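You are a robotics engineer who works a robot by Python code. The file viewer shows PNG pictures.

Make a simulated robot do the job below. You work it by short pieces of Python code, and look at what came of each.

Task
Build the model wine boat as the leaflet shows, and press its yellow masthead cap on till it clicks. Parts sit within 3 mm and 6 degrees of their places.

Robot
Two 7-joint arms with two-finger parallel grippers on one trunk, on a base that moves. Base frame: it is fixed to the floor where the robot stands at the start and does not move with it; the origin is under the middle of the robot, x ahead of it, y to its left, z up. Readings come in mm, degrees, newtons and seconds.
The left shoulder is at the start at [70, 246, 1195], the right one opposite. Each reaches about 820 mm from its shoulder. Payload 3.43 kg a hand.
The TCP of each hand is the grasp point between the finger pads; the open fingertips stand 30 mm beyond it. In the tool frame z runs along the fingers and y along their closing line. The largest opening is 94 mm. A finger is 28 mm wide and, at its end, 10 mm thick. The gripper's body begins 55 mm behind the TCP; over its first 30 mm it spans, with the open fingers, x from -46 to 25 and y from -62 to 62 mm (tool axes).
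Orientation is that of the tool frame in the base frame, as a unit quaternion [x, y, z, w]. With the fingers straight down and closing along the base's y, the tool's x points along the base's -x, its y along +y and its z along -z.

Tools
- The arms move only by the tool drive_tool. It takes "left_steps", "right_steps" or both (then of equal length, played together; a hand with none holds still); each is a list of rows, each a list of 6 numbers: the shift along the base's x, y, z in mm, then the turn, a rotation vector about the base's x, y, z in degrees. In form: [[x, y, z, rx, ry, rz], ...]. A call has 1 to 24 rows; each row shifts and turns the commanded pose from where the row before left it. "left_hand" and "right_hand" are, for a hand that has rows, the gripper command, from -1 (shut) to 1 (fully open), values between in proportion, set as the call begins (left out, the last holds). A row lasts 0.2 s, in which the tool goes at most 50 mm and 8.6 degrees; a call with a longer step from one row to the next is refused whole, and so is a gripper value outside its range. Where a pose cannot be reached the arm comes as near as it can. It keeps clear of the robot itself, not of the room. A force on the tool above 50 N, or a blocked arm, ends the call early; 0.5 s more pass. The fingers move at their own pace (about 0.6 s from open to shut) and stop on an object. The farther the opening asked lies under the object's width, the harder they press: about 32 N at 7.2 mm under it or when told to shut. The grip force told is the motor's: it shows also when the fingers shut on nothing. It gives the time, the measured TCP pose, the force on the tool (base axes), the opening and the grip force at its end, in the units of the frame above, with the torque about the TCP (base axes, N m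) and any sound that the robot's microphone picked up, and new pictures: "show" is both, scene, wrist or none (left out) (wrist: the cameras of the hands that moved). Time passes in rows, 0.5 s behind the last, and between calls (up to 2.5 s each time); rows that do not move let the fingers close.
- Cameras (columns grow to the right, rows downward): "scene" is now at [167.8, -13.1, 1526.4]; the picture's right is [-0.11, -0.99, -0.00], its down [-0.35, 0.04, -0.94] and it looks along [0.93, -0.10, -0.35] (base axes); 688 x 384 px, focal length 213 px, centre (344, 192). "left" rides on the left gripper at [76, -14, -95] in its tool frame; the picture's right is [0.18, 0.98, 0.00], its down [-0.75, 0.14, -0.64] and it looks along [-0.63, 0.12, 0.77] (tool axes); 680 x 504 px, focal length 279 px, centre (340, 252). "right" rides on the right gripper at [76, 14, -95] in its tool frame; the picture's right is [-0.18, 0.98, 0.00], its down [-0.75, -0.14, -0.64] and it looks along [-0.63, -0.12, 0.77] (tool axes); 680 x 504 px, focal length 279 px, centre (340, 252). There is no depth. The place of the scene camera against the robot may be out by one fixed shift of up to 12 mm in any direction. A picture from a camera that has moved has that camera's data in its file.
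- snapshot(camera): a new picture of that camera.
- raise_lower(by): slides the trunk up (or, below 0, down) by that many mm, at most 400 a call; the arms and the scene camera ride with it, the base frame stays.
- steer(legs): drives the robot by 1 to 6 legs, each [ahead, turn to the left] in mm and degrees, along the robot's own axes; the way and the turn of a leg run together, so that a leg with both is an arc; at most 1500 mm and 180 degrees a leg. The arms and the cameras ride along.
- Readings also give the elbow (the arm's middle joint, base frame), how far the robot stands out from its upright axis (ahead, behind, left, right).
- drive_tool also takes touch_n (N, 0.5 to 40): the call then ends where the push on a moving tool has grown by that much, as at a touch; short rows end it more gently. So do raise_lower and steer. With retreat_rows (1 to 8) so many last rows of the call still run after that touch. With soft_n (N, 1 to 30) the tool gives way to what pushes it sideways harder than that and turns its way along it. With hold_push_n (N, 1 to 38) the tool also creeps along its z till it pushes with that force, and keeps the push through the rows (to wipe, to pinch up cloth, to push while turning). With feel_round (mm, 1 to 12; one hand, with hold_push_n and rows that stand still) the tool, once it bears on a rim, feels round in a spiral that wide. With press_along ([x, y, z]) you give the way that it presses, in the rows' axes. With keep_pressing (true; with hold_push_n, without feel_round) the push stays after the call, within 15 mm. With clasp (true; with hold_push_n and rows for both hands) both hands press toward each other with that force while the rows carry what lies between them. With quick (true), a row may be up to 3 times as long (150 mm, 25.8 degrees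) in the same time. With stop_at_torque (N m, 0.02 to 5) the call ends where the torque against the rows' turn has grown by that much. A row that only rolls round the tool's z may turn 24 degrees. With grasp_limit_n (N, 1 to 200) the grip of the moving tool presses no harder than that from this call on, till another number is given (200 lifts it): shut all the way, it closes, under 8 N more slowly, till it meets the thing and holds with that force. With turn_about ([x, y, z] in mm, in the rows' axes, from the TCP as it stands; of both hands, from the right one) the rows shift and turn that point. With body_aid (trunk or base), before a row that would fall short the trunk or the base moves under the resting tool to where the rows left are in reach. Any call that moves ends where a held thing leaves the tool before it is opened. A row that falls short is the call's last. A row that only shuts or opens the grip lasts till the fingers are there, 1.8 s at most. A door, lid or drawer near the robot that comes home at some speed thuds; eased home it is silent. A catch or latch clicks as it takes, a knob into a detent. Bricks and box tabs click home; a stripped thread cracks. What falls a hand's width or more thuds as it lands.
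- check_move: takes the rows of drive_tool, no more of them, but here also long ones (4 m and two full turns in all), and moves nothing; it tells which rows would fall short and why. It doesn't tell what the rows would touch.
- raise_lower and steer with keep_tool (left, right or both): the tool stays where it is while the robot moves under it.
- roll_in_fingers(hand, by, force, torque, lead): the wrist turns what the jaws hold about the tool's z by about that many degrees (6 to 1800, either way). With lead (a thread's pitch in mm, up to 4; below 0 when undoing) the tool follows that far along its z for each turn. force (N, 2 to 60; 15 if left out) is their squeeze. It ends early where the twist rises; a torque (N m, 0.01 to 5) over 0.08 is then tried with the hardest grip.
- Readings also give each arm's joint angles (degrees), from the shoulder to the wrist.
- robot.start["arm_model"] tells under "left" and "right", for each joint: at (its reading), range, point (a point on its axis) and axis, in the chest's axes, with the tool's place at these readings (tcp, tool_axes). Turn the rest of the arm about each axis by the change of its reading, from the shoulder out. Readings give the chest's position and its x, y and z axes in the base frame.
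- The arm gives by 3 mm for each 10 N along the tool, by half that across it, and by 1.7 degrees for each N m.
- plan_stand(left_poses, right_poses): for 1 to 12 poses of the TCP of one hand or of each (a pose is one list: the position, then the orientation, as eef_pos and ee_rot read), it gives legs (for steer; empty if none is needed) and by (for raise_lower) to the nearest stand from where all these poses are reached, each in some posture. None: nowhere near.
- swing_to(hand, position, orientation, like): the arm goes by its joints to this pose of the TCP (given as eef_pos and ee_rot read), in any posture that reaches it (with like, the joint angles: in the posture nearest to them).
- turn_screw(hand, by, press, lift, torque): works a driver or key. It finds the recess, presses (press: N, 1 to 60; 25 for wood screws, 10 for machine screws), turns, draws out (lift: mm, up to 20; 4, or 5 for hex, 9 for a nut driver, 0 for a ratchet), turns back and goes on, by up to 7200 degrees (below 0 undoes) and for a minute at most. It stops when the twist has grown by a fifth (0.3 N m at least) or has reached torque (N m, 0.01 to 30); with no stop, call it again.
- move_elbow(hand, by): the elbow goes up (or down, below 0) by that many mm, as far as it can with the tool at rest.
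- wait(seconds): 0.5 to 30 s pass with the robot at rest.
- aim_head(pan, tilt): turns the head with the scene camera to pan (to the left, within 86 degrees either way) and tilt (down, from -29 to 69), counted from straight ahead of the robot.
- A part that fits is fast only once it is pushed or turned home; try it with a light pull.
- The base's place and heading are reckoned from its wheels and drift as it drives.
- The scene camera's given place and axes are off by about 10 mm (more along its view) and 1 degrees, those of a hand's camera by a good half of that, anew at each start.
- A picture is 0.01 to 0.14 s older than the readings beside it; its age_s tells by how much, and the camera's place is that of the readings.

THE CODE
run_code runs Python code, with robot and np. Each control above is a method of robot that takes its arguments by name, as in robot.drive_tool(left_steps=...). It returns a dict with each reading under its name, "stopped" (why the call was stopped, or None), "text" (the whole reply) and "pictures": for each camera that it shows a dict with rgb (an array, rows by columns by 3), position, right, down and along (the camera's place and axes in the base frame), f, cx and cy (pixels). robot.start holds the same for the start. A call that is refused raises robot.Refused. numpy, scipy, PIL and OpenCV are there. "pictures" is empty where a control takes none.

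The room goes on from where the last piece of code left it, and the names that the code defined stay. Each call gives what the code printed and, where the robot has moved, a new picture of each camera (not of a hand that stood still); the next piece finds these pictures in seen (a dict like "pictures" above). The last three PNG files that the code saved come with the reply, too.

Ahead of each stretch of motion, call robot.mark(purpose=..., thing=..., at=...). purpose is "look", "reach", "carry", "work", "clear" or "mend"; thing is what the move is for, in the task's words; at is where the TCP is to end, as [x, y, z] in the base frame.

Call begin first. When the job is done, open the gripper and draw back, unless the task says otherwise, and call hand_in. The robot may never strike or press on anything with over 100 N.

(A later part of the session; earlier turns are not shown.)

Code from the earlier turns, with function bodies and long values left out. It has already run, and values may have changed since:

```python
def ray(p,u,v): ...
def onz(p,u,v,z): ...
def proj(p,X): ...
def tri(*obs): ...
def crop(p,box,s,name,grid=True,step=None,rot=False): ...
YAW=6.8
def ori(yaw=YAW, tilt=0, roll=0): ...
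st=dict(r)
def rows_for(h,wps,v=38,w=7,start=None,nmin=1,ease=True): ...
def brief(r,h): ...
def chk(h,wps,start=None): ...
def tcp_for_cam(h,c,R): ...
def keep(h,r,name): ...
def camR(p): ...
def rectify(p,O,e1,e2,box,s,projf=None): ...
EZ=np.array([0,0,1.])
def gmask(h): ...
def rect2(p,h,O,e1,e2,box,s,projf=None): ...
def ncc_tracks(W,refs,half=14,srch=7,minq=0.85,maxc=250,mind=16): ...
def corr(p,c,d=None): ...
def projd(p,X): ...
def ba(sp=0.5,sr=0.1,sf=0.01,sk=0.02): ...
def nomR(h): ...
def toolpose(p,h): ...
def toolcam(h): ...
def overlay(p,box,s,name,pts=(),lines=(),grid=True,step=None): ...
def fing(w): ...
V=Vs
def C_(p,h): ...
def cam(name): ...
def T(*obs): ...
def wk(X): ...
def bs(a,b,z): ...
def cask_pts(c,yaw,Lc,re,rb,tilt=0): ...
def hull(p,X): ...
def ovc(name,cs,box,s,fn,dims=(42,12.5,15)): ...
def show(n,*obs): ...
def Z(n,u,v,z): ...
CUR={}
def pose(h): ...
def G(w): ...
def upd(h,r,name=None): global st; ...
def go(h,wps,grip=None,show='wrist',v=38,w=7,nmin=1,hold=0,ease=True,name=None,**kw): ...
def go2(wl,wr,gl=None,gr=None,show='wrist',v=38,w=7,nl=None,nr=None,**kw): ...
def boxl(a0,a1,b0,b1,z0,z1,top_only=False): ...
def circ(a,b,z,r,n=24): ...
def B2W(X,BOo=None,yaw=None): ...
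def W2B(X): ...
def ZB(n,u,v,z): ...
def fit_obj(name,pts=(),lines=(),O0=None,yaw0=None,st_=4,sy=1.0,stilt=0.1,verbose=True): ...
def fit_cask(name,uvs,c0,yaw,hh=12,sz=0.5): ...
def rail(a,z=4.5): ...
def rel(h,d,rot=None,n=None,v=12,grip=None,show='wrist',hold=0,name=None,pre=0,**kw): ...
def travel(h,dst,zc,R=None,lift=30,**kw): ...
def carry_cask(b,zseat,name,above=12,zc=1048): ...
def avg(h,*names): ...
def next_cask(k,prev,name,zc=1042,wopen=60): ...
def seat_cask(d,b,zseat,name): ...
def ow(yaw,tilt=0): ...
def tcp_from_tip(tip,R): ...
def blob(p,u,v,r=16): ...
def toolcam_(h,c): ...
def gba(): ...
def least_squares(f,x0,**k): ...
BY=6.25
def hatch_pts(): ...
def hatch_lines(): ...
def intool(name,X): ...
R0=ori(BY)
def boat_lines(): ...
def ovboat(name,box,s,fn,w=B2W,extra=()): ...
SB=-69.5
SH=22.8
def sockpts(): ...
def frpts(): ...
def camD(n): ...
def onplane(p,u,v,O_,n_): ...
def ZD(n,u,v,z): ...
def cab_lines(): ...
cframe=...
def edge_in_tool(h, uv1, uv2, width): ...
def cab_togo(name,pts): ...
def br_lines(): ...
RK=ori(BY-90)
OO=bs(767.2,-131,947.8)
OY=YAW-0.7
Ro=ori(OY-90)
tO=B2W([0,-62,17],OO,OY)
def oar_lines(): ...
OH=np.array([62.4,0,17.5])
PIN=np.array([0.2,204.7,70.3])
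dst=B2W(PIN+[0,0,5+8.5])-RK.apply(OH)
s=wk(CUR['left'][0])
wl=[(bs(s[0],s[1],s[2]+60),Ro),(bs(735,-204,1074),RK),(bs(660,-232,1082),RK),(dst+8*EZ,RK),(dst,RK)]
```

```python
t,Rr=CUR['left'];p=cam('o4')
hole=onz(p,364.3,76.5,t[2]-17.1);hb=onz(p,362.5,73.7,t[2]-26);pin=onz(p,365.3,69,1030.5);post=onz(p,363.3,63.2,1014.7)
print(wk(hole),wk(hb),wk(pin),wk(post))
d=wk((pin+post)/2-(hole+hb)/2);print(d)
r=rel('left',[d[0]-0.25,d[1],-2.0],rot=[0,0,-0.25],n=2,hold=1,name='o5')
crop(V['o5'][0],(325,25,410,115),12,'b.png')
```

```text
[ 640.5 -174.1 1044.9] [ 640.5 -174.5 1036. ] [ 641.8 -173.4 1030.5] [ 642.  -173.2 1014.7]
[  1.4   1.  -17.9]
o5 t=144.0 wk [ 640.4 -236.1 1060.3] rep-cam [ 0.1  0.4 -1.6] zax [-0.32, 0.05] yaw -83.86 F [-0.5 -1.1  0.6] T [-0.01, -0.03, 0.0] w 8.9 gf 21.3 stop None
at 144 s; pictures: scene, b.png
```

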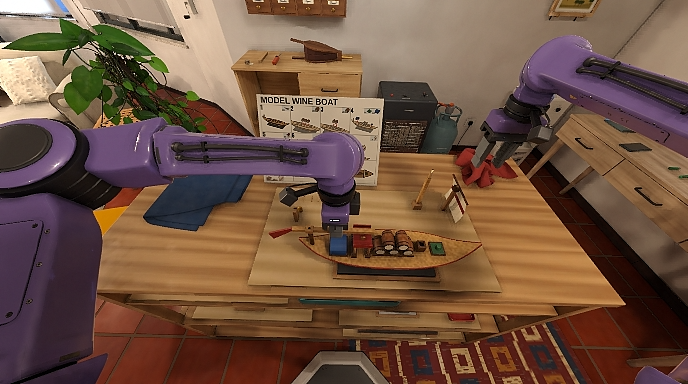

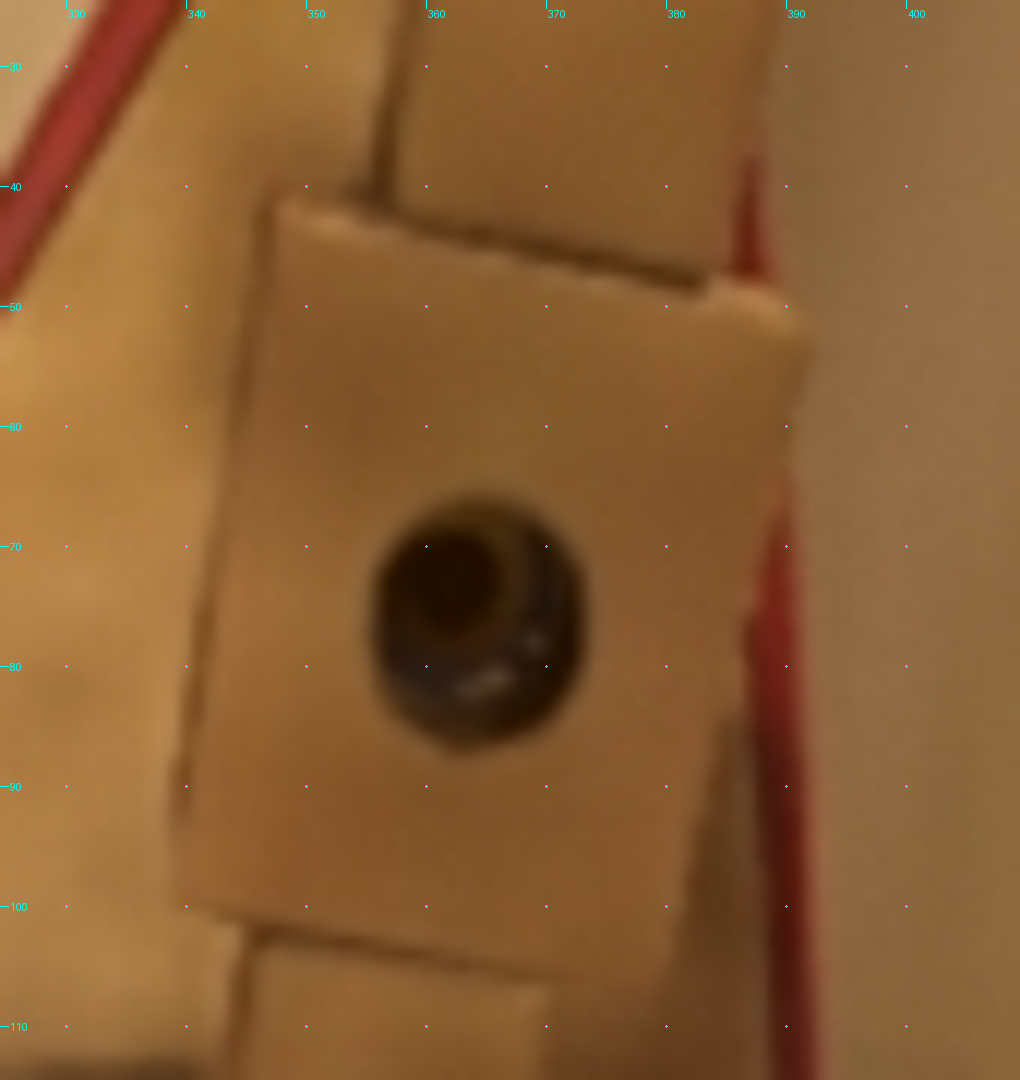

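```python
r=rel('left',[0,0,-22],v=2.2,touch_n=3.5,name='o6')
crop(V['o6'][0],(300,10,430,130),8,'b.png')
crop(seen['scene'],(260,170,460,280),7,'a.png',grid=False)
```

```text
o6 t=146.6 wk [ 640.3 -236.  1042.1] rep-cam [ 0.3 -1.5 -0.3] zax [-0.29, 0.1] yaw -83.96 F [1.7 1.5 1.2] T [0.02, -0.01, -0.06] w 8.9 gf 21.8 stop stopped in row 10 (left hand): the force on the tool changed by as much as was asked; the commanded pose now lies on the row's line, as far along as the tool got
    stopped in row 10 (left hand): the force on the tool changed by as much as was asked; the commanded pose now lies on the row's line, as far along as the tool got
at 147 s; pictures: scene, left, b.png, a.png
```

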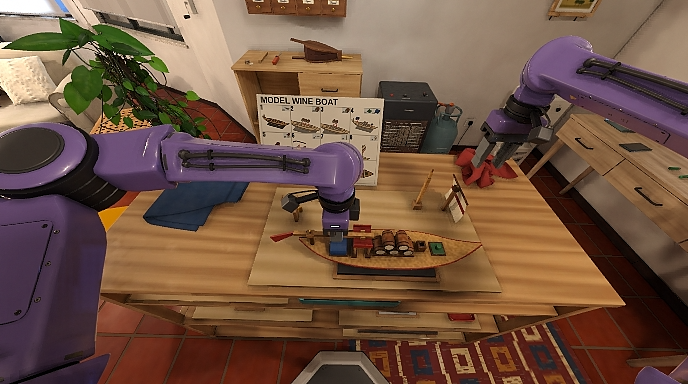

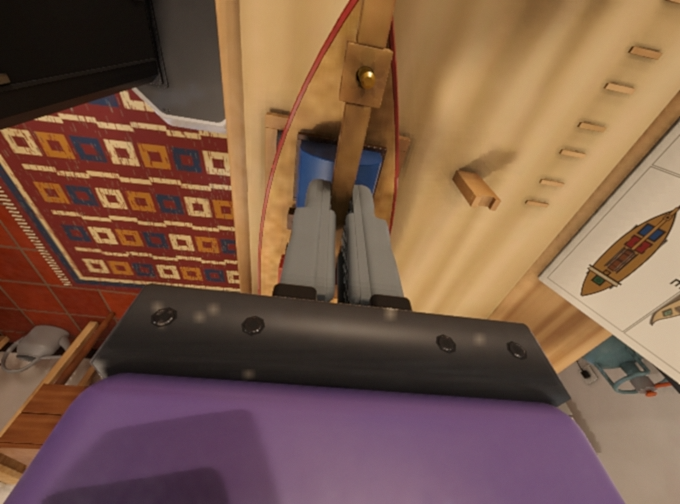

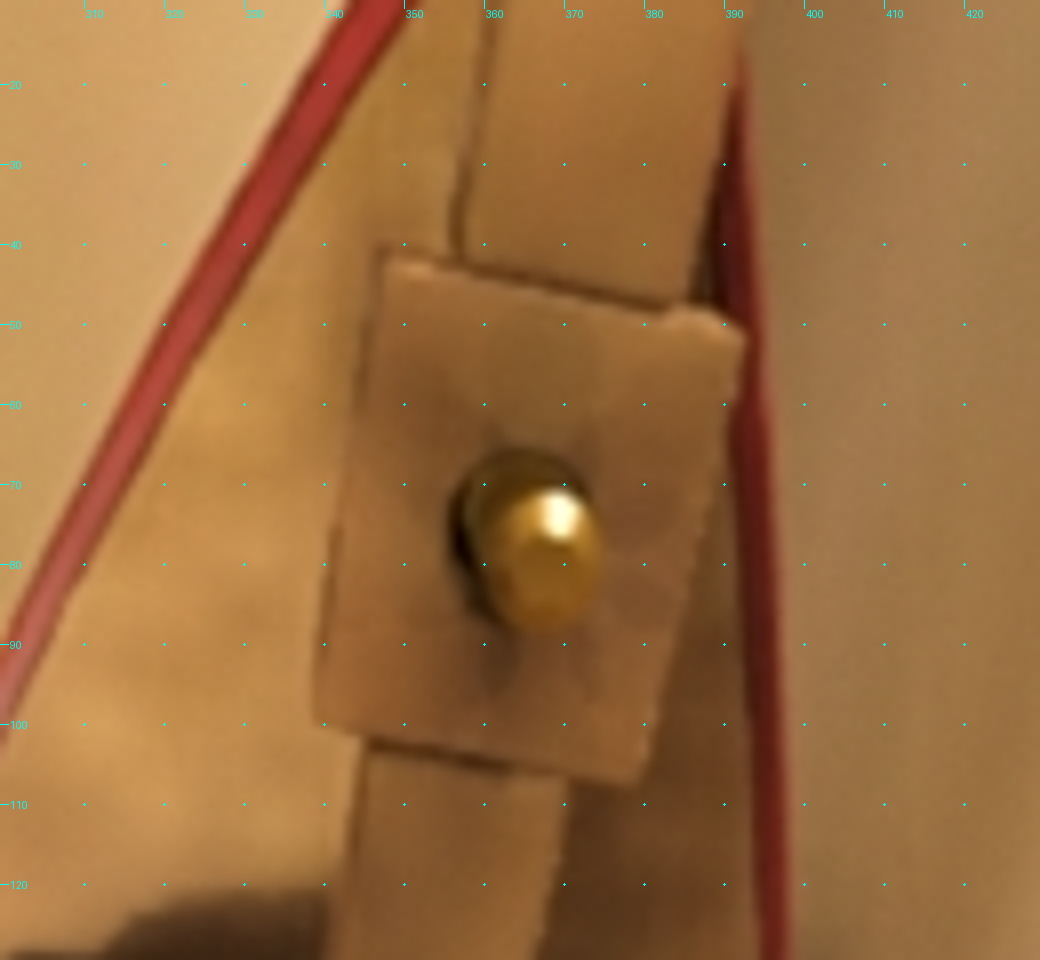

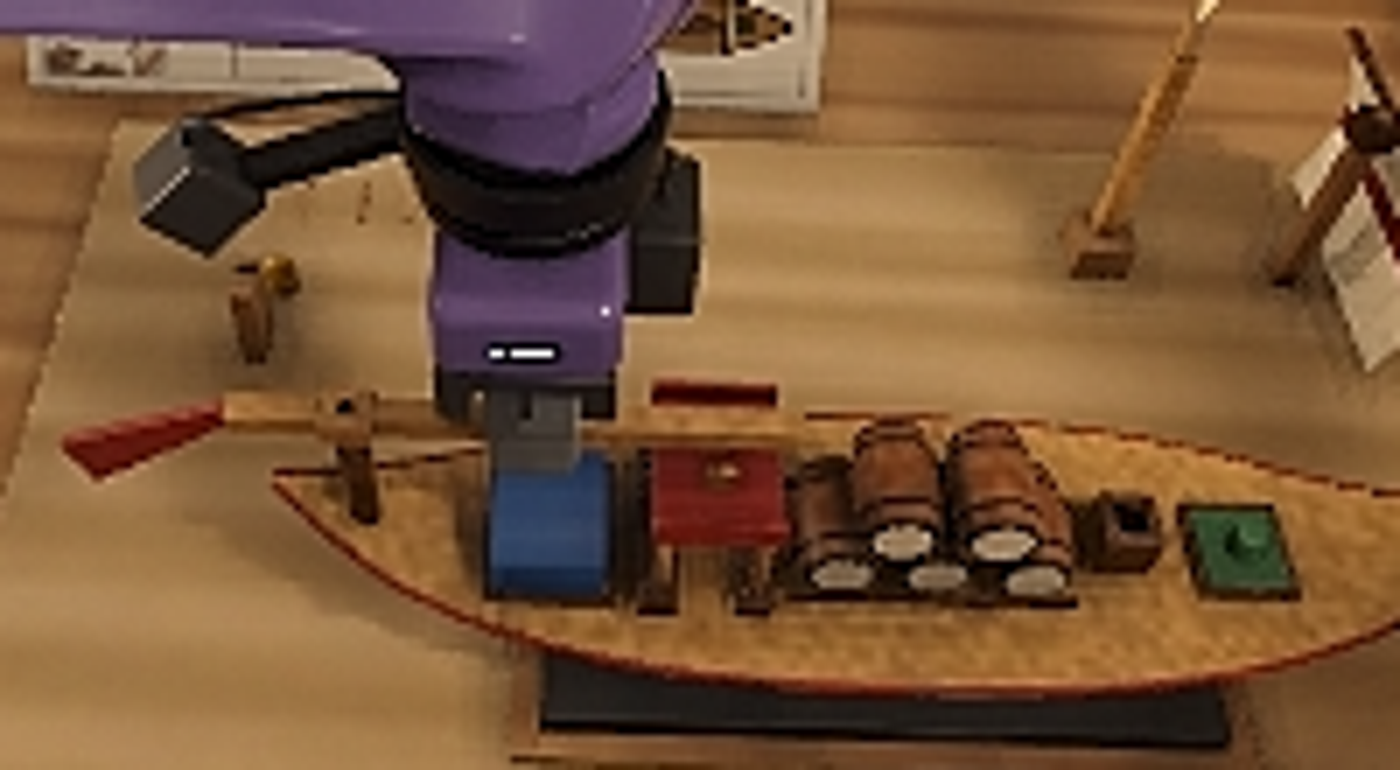

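```python
robot.mark(purpose="clear",thing="steering oar",at=list(CUR['left'][0]+40*EZ))
r=go('left',[],grip=G(40),hold=1,name='o7');avg('left','o6','o7')
s=wk(CUR['left'][0])
r=go('left',[(bs(s[0],s[1],s[2]+38),RK)],v=25,ease=False,name='o8')
crop(V['o8'][0],(260,20,430,305),5,'a.png')
show('mast tip',('R3',488.3,186.5),('k1d',640.5,464.5))
show('top sect NL',('R3',488,176),('k1d',627.5,446))
show('shoulder NL',('R3',480,163),('k1d',600,404))
show('shoulder NR',('R3',467,165),('k1d',589,409.3))
show('sleeve top NL',('R3',366.7,155.3),('R2',361.3,172.5),('R1',335,299))
show('sleeve top FL',('R3',368.5,171.3),('R2',362.3,186),('R1',335.3,306))
crop(V['g1'][0],(0,290,130,400),9,'b.png')
crop(V['c4'][0],(10,300,170,400),9,'c.png')
```

```text
o7 t=147.2 wk [ 639.8 -236.  1042. ] rep-cam [ 0.9 -1.1 -0.5] zax [-0.28, -0.06] yaw -84.01 F [-0.2 -0.6  0. ] T [0.01, -0.01, 0.01] w 39.7 gf 0.0 stop None
avg [ 640.3 -236.  1041.9]
o8 t=148.1 wk [ 641.3 -235.8 1080.3] rep-cam [-1.2 -1.8 -0.2] zax [-0.17, -0.04] yaw -83.96 F [-0.1 -0.7  0.6] T [0.0, 0.0, 0.01] w 39.7 gf 0.0 stop None
mast tip [ 828.2 -501.7 1062.3] [0.4, 0.4]
top sect NL [ 824.5 -499.2 1054.1] [0.5, 0.5]
shoulder NL [ 823.7 -497.4 1032. ] [0.2, 0.2]
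shoulder NR [ 823.8 -507.  1031.6] [0.0, 0.0]
sleeve top NL [ 811.9 -583.3 1003.6] [0.6, 0.4, 0.9]
sleeve top FL [ 825.  -584.5 1006.7] [0.4, 0.3, 0.1]
at 148 s; pictures: scene, left, a.png, b.png, c.png
```

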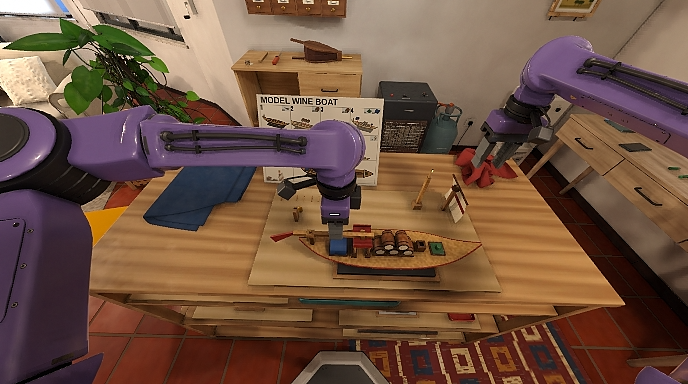

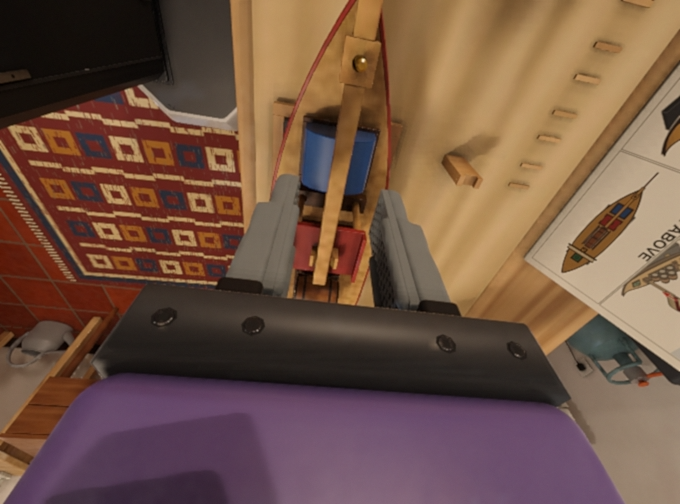

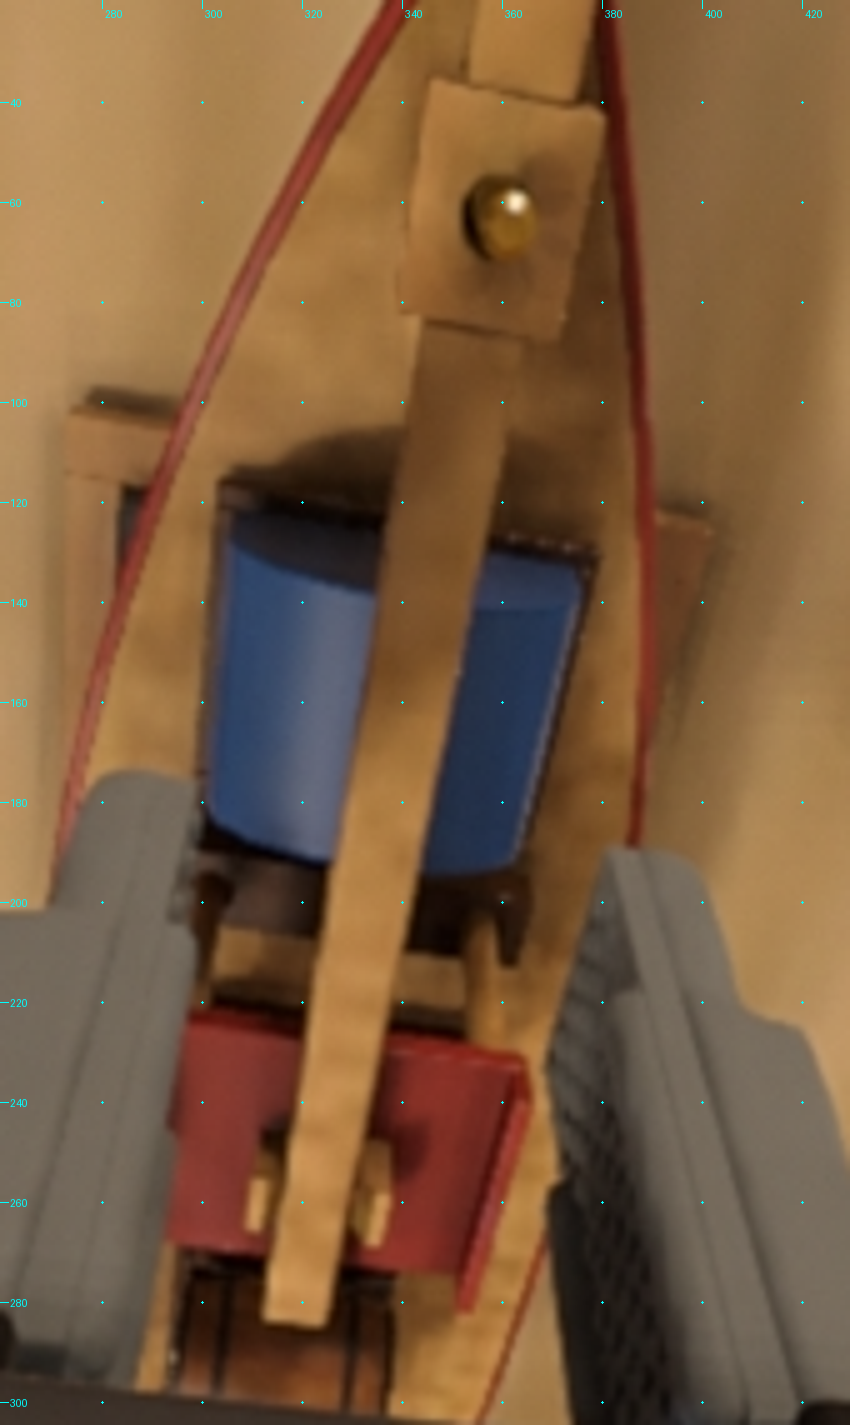

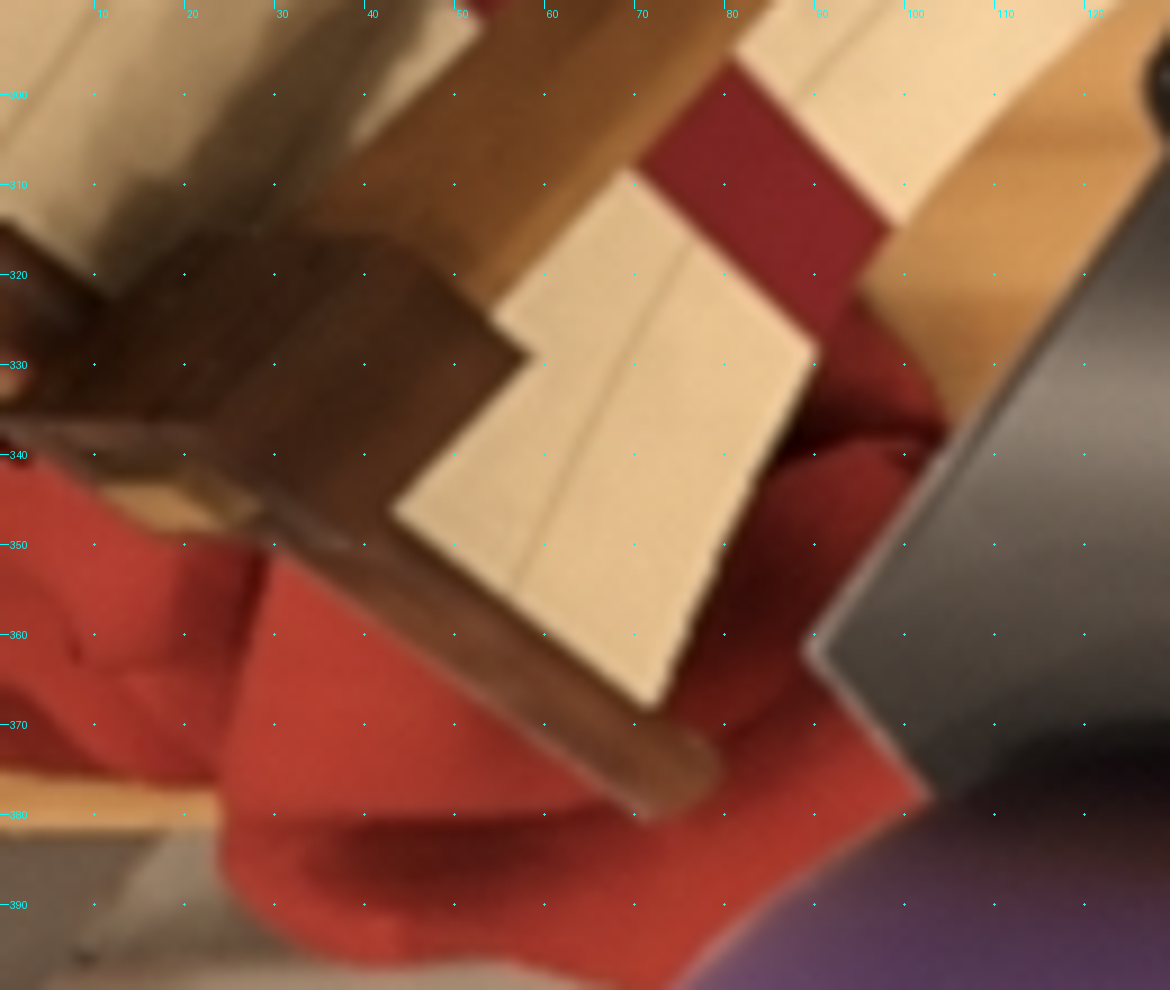

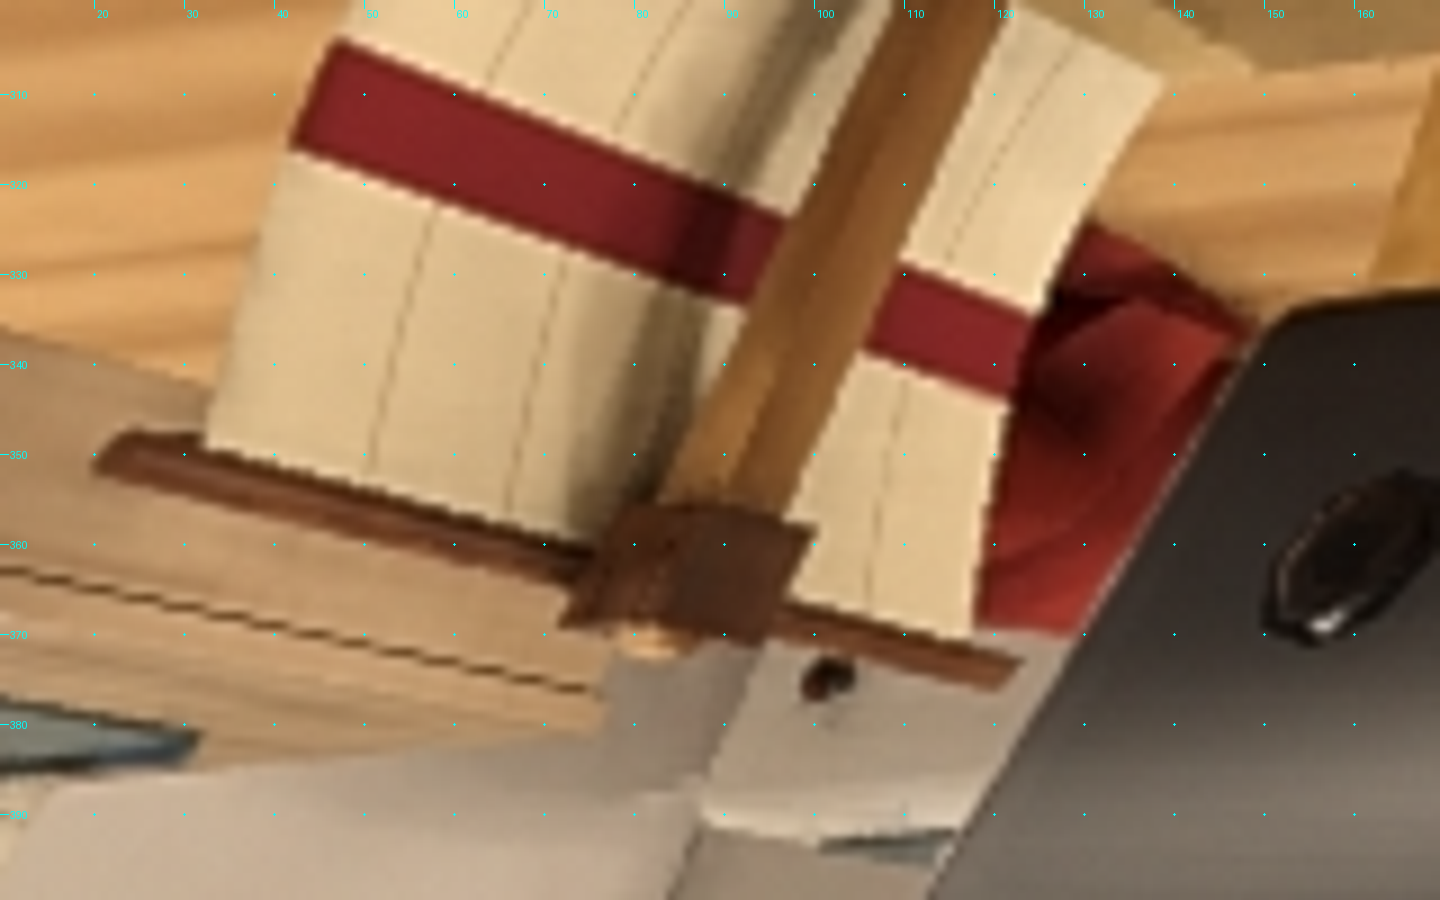

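```python
CUR['right']=toolpose(robot.snapshot(camera='right')['pictures']['right'],'right')
MO=bs(828.4,-502,1032);MY=YAW-0.6
Rm=ori(MY);tM=MO-2*EZ
wr=[(bs(822,-525,1135),Rm),(tM+75*EZ,Rm),(tM,Rm)]
wl=[(bs(690,-190,1100),ow(-62)),(bs(790,-115,1060),ow(-5)),(bs(801,-110,990),ow(0))]
robot.mark(purpose="reach",thing="mast",at=list(tM))
r=go2(wl,wr,gl=G(36),gr=G(36),show='both',nl='y1',nr='m1')
def mast_lines(): return boxl(-4.8,4.8,-4.8,4.8,-139,0)+boxl(-3.5,3.5,-3.5,3.5,0,22)+[circ(0,0,32,1.8)]
overlay(cam('m1'),(280,70,420,310),6,'a.png',lines=[projd(cam('m1'),B2W(l,MO,MY)) for l in mast_lines()])
crop(V['m1'][0],(100,60,300,260),7,'b.png')
crop(V['y1'][0],(270,100,420,230),8,'c.png')
```

```text
y1 t=151.9 wk [ 799.5 -110.2  989.8] rep-cam [ 0.5 -0.4  0.2] zax [-0.02, 0.25] yaw 6.8 F [-0.6 -0.   0.6] T [-0.01, 0.01, -0.02] w 36.0 gf 0.2 stop None
m1 t=151.9 wk [ 829.4 -503.5 1029.4] rep-cam [-0.9  0.8  0.9] zax [0.17, -0.09] yaw 6.03 F [0.4 0.1 0.3] T [0.01, 0.03, -0.01] w 36.2 gf 0.1 stop None
at 152 s; pictures: scene, right, left, a.png, b.png, c.png
```

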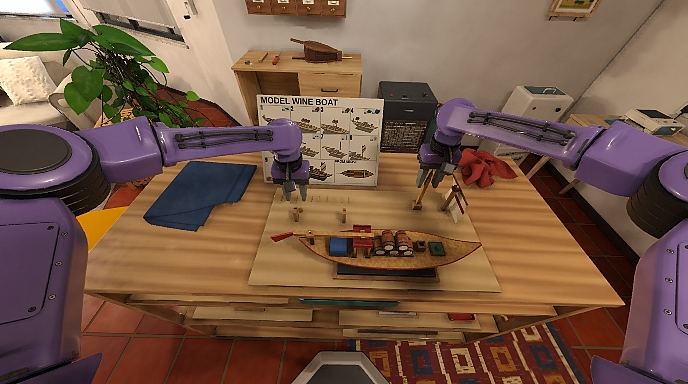

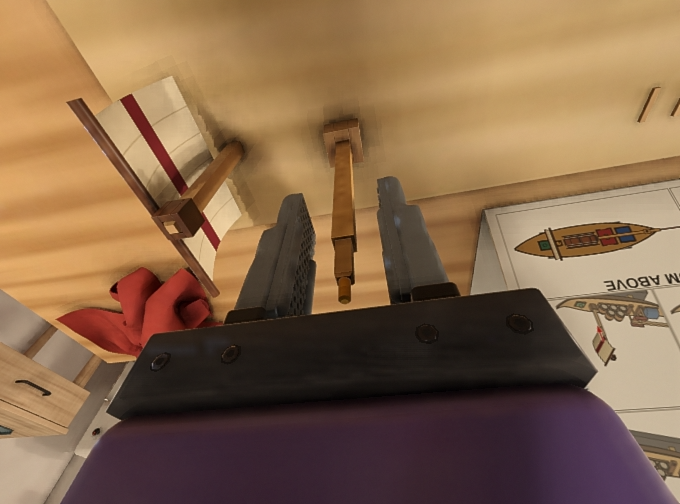

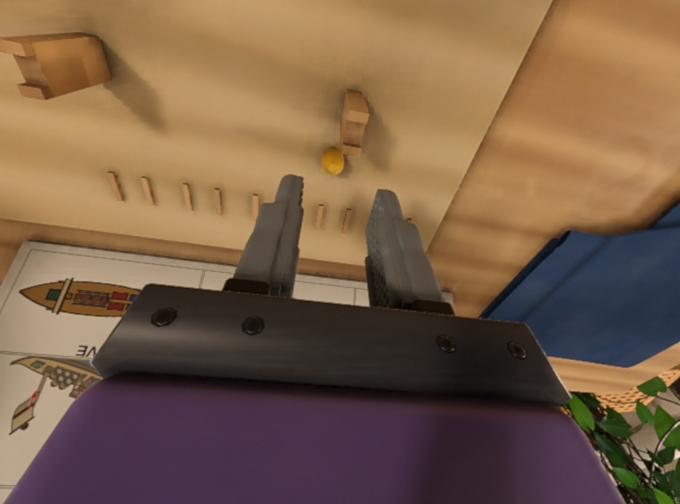

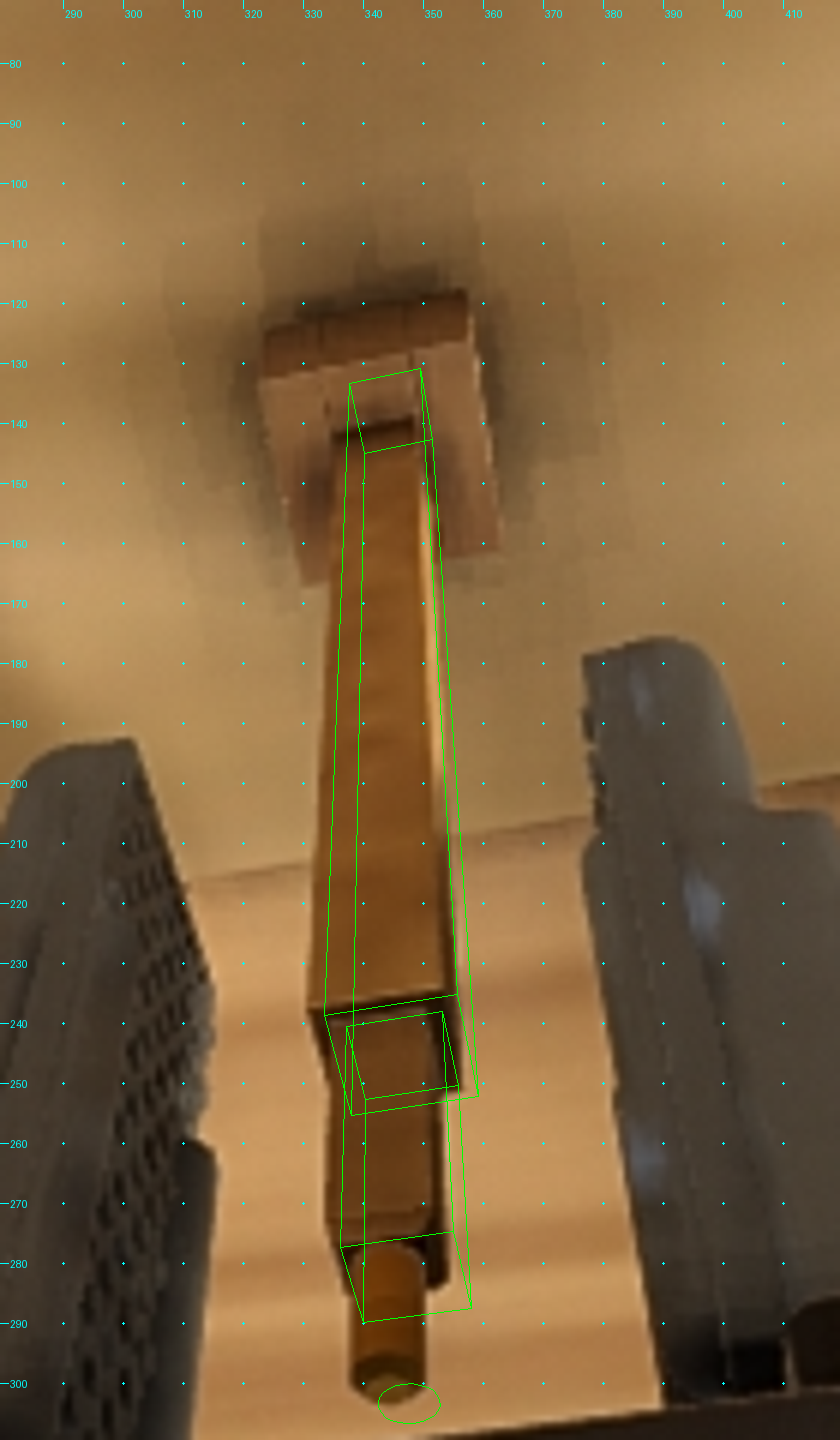

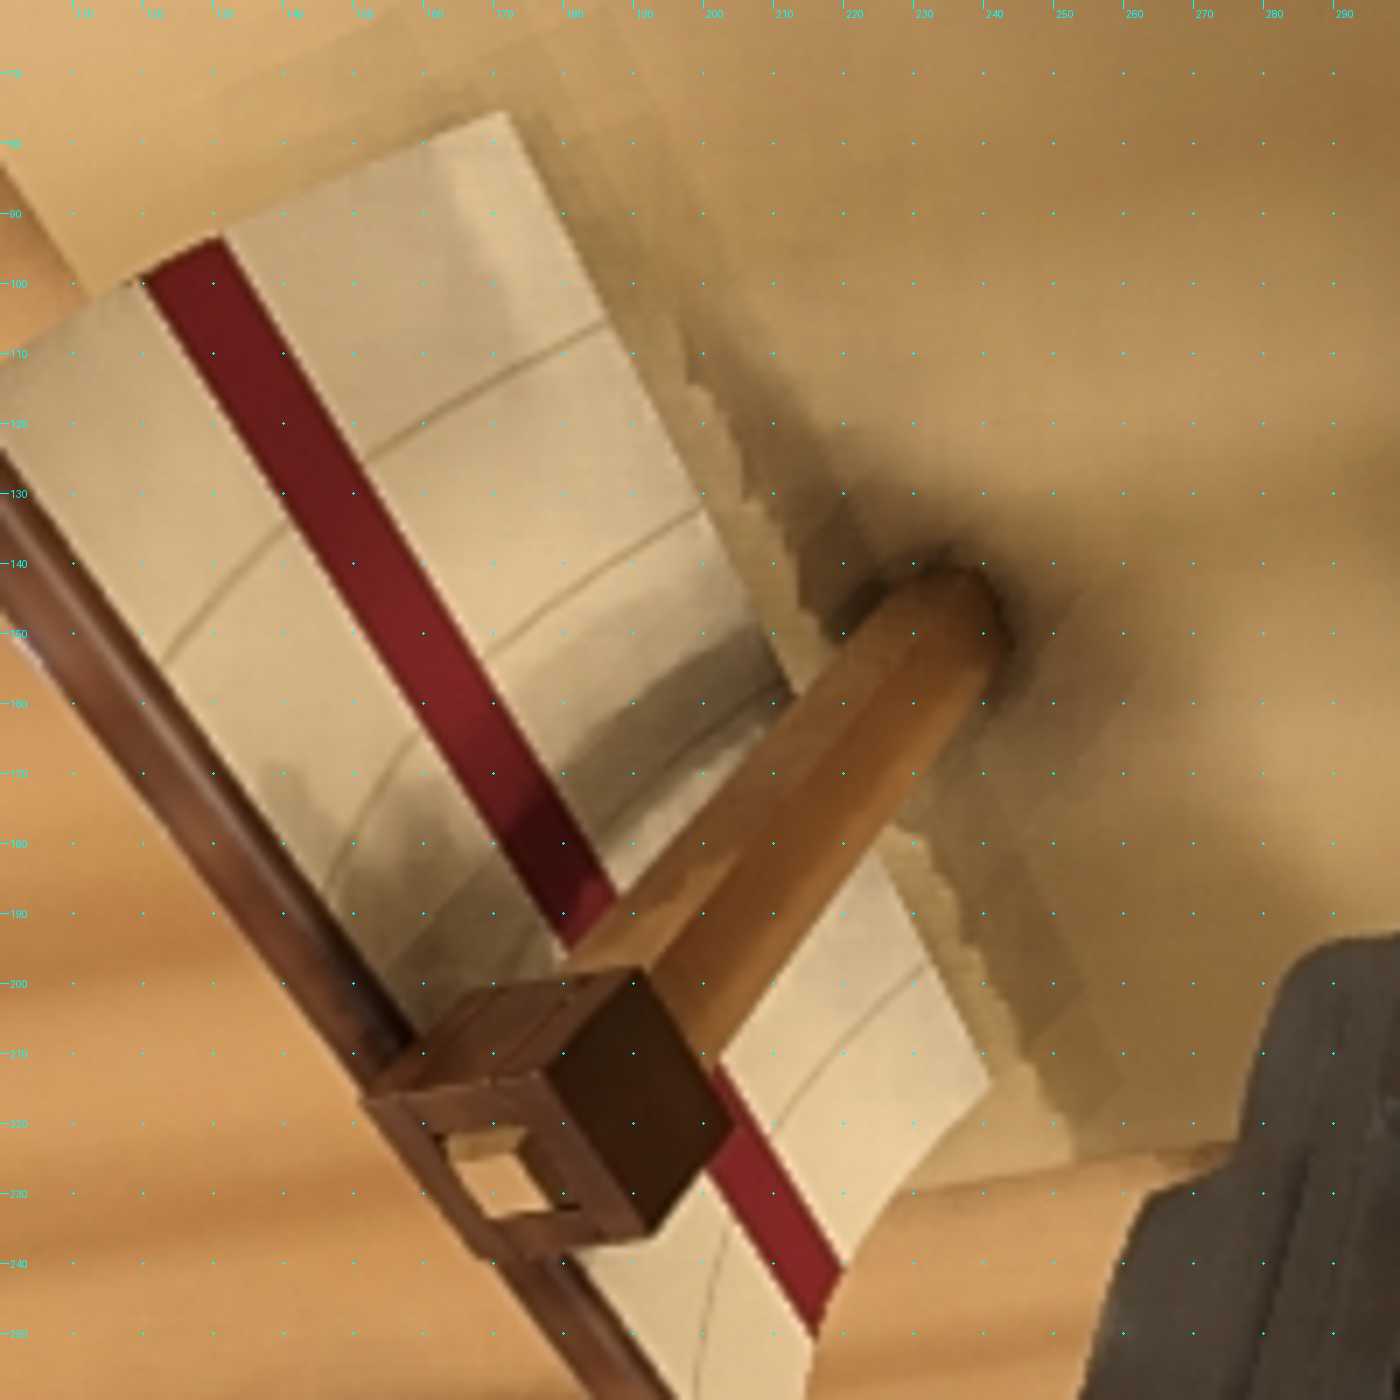

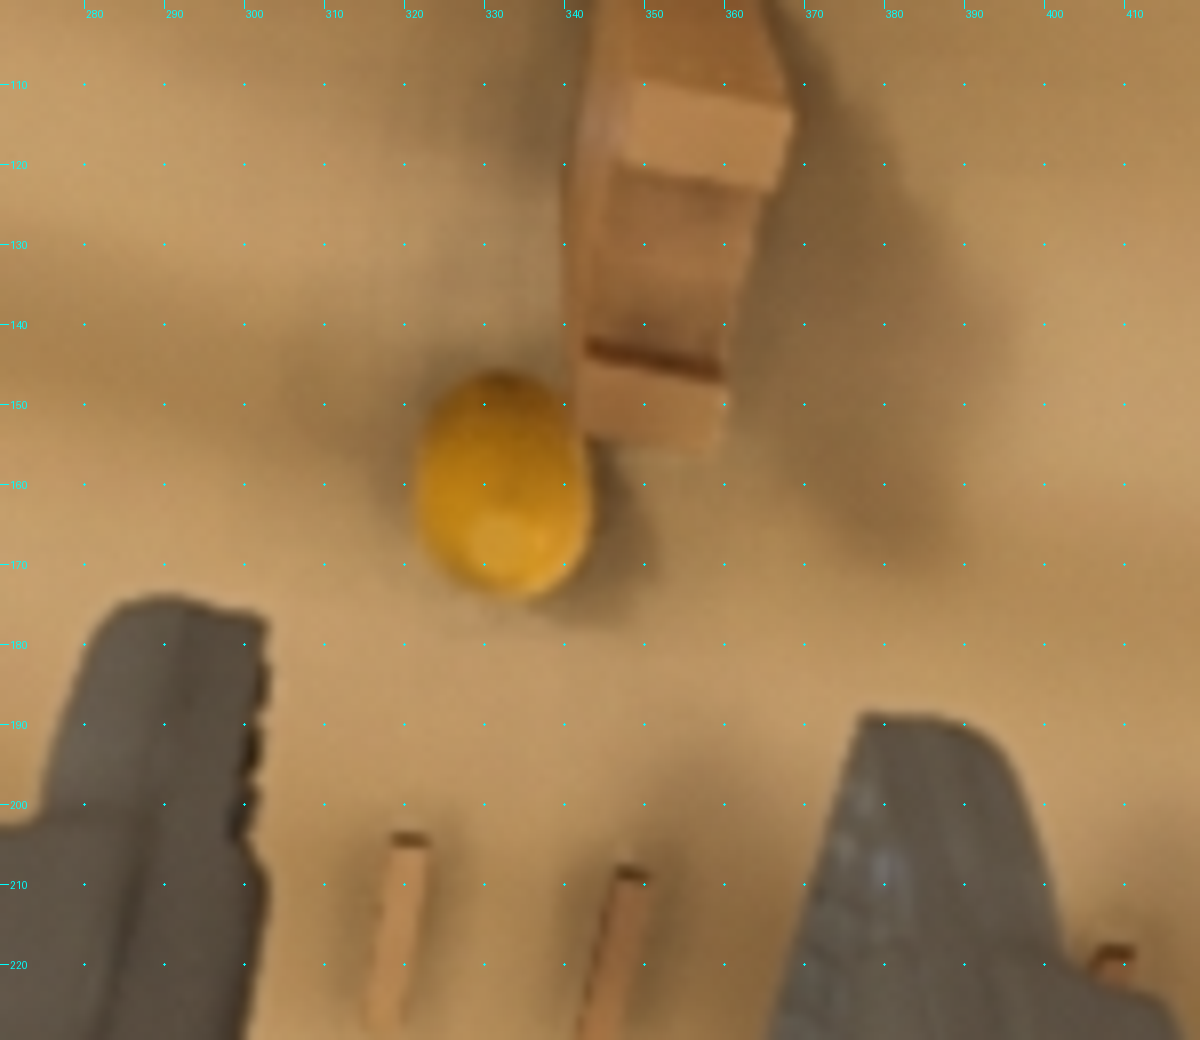

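```python
r=go('right',[],grip=-1,hold=1,grasp_limit_n=25,name='m2');avg('right','m1','m2')
if 7<st['right_gripper_width']<11.5 and st['right_finger_force']>5:
    robot.mark(purpose="carry",thing="mast",at=list(B2W([0,SB,139])))
    r=rel('right',[0,0,32],v=8,touch_n=6,name='m3')
    crop(V['m3'][0],(300,90,400,310),7,'b.png')
    if r['stopped'] is None:
        s=wk(CUR['right'][0])
        dst=B2W([0,SB,SH+12+137.5])-R0.apply([1.2,0,0])
        wr=[(bs(s[0]-8,s[1],s[2]+55),Rm),(bs(760,-485,1150),R0),(bs(660,-456,1150),R0),(dst+7*EZ,R0),(dst,R0)]
        r=go('right',wr,v=28,hold=1,name='m4')
        ovboat('m4',(290,90,420,220),11,'a.png')
```

```text
m2 t=153.6 wk [ 829.7 -503.6 1029.6] rep-cam [-0.9  0.9  0.9] zax [0.18, -0.0] yaw 5.99 F [-0.4  0.   0.8] T [0.02, 0.0, 0.01] w 9.2 gf 21.4 stop None
avg [ 829.1 -503.1 1029.5]
m3 t=155.4 wk [ 829.6 -503.  1063.5] rep-cam [-0.6 -0.2  0. ] zax [0.01, -0.19] yaw 6.02 F [-0.7 -0.4  0.7] T [0.01, 0.01, -0.02] w 9.2 gf 21.2 stop None
m4 t=159.9 wk [ 638.9 -448.8 1132.1] rep-cam [-0.6  1.3  0.6] zax [0.14, -0.07] yaw 6.34 F [-1.2 -0.2  0. ] T [-0.01, -0.02, 0.01] w 9.2 gf 21.3 stop None
at 160 s; pictures: scene, right, b.png, a.png
```

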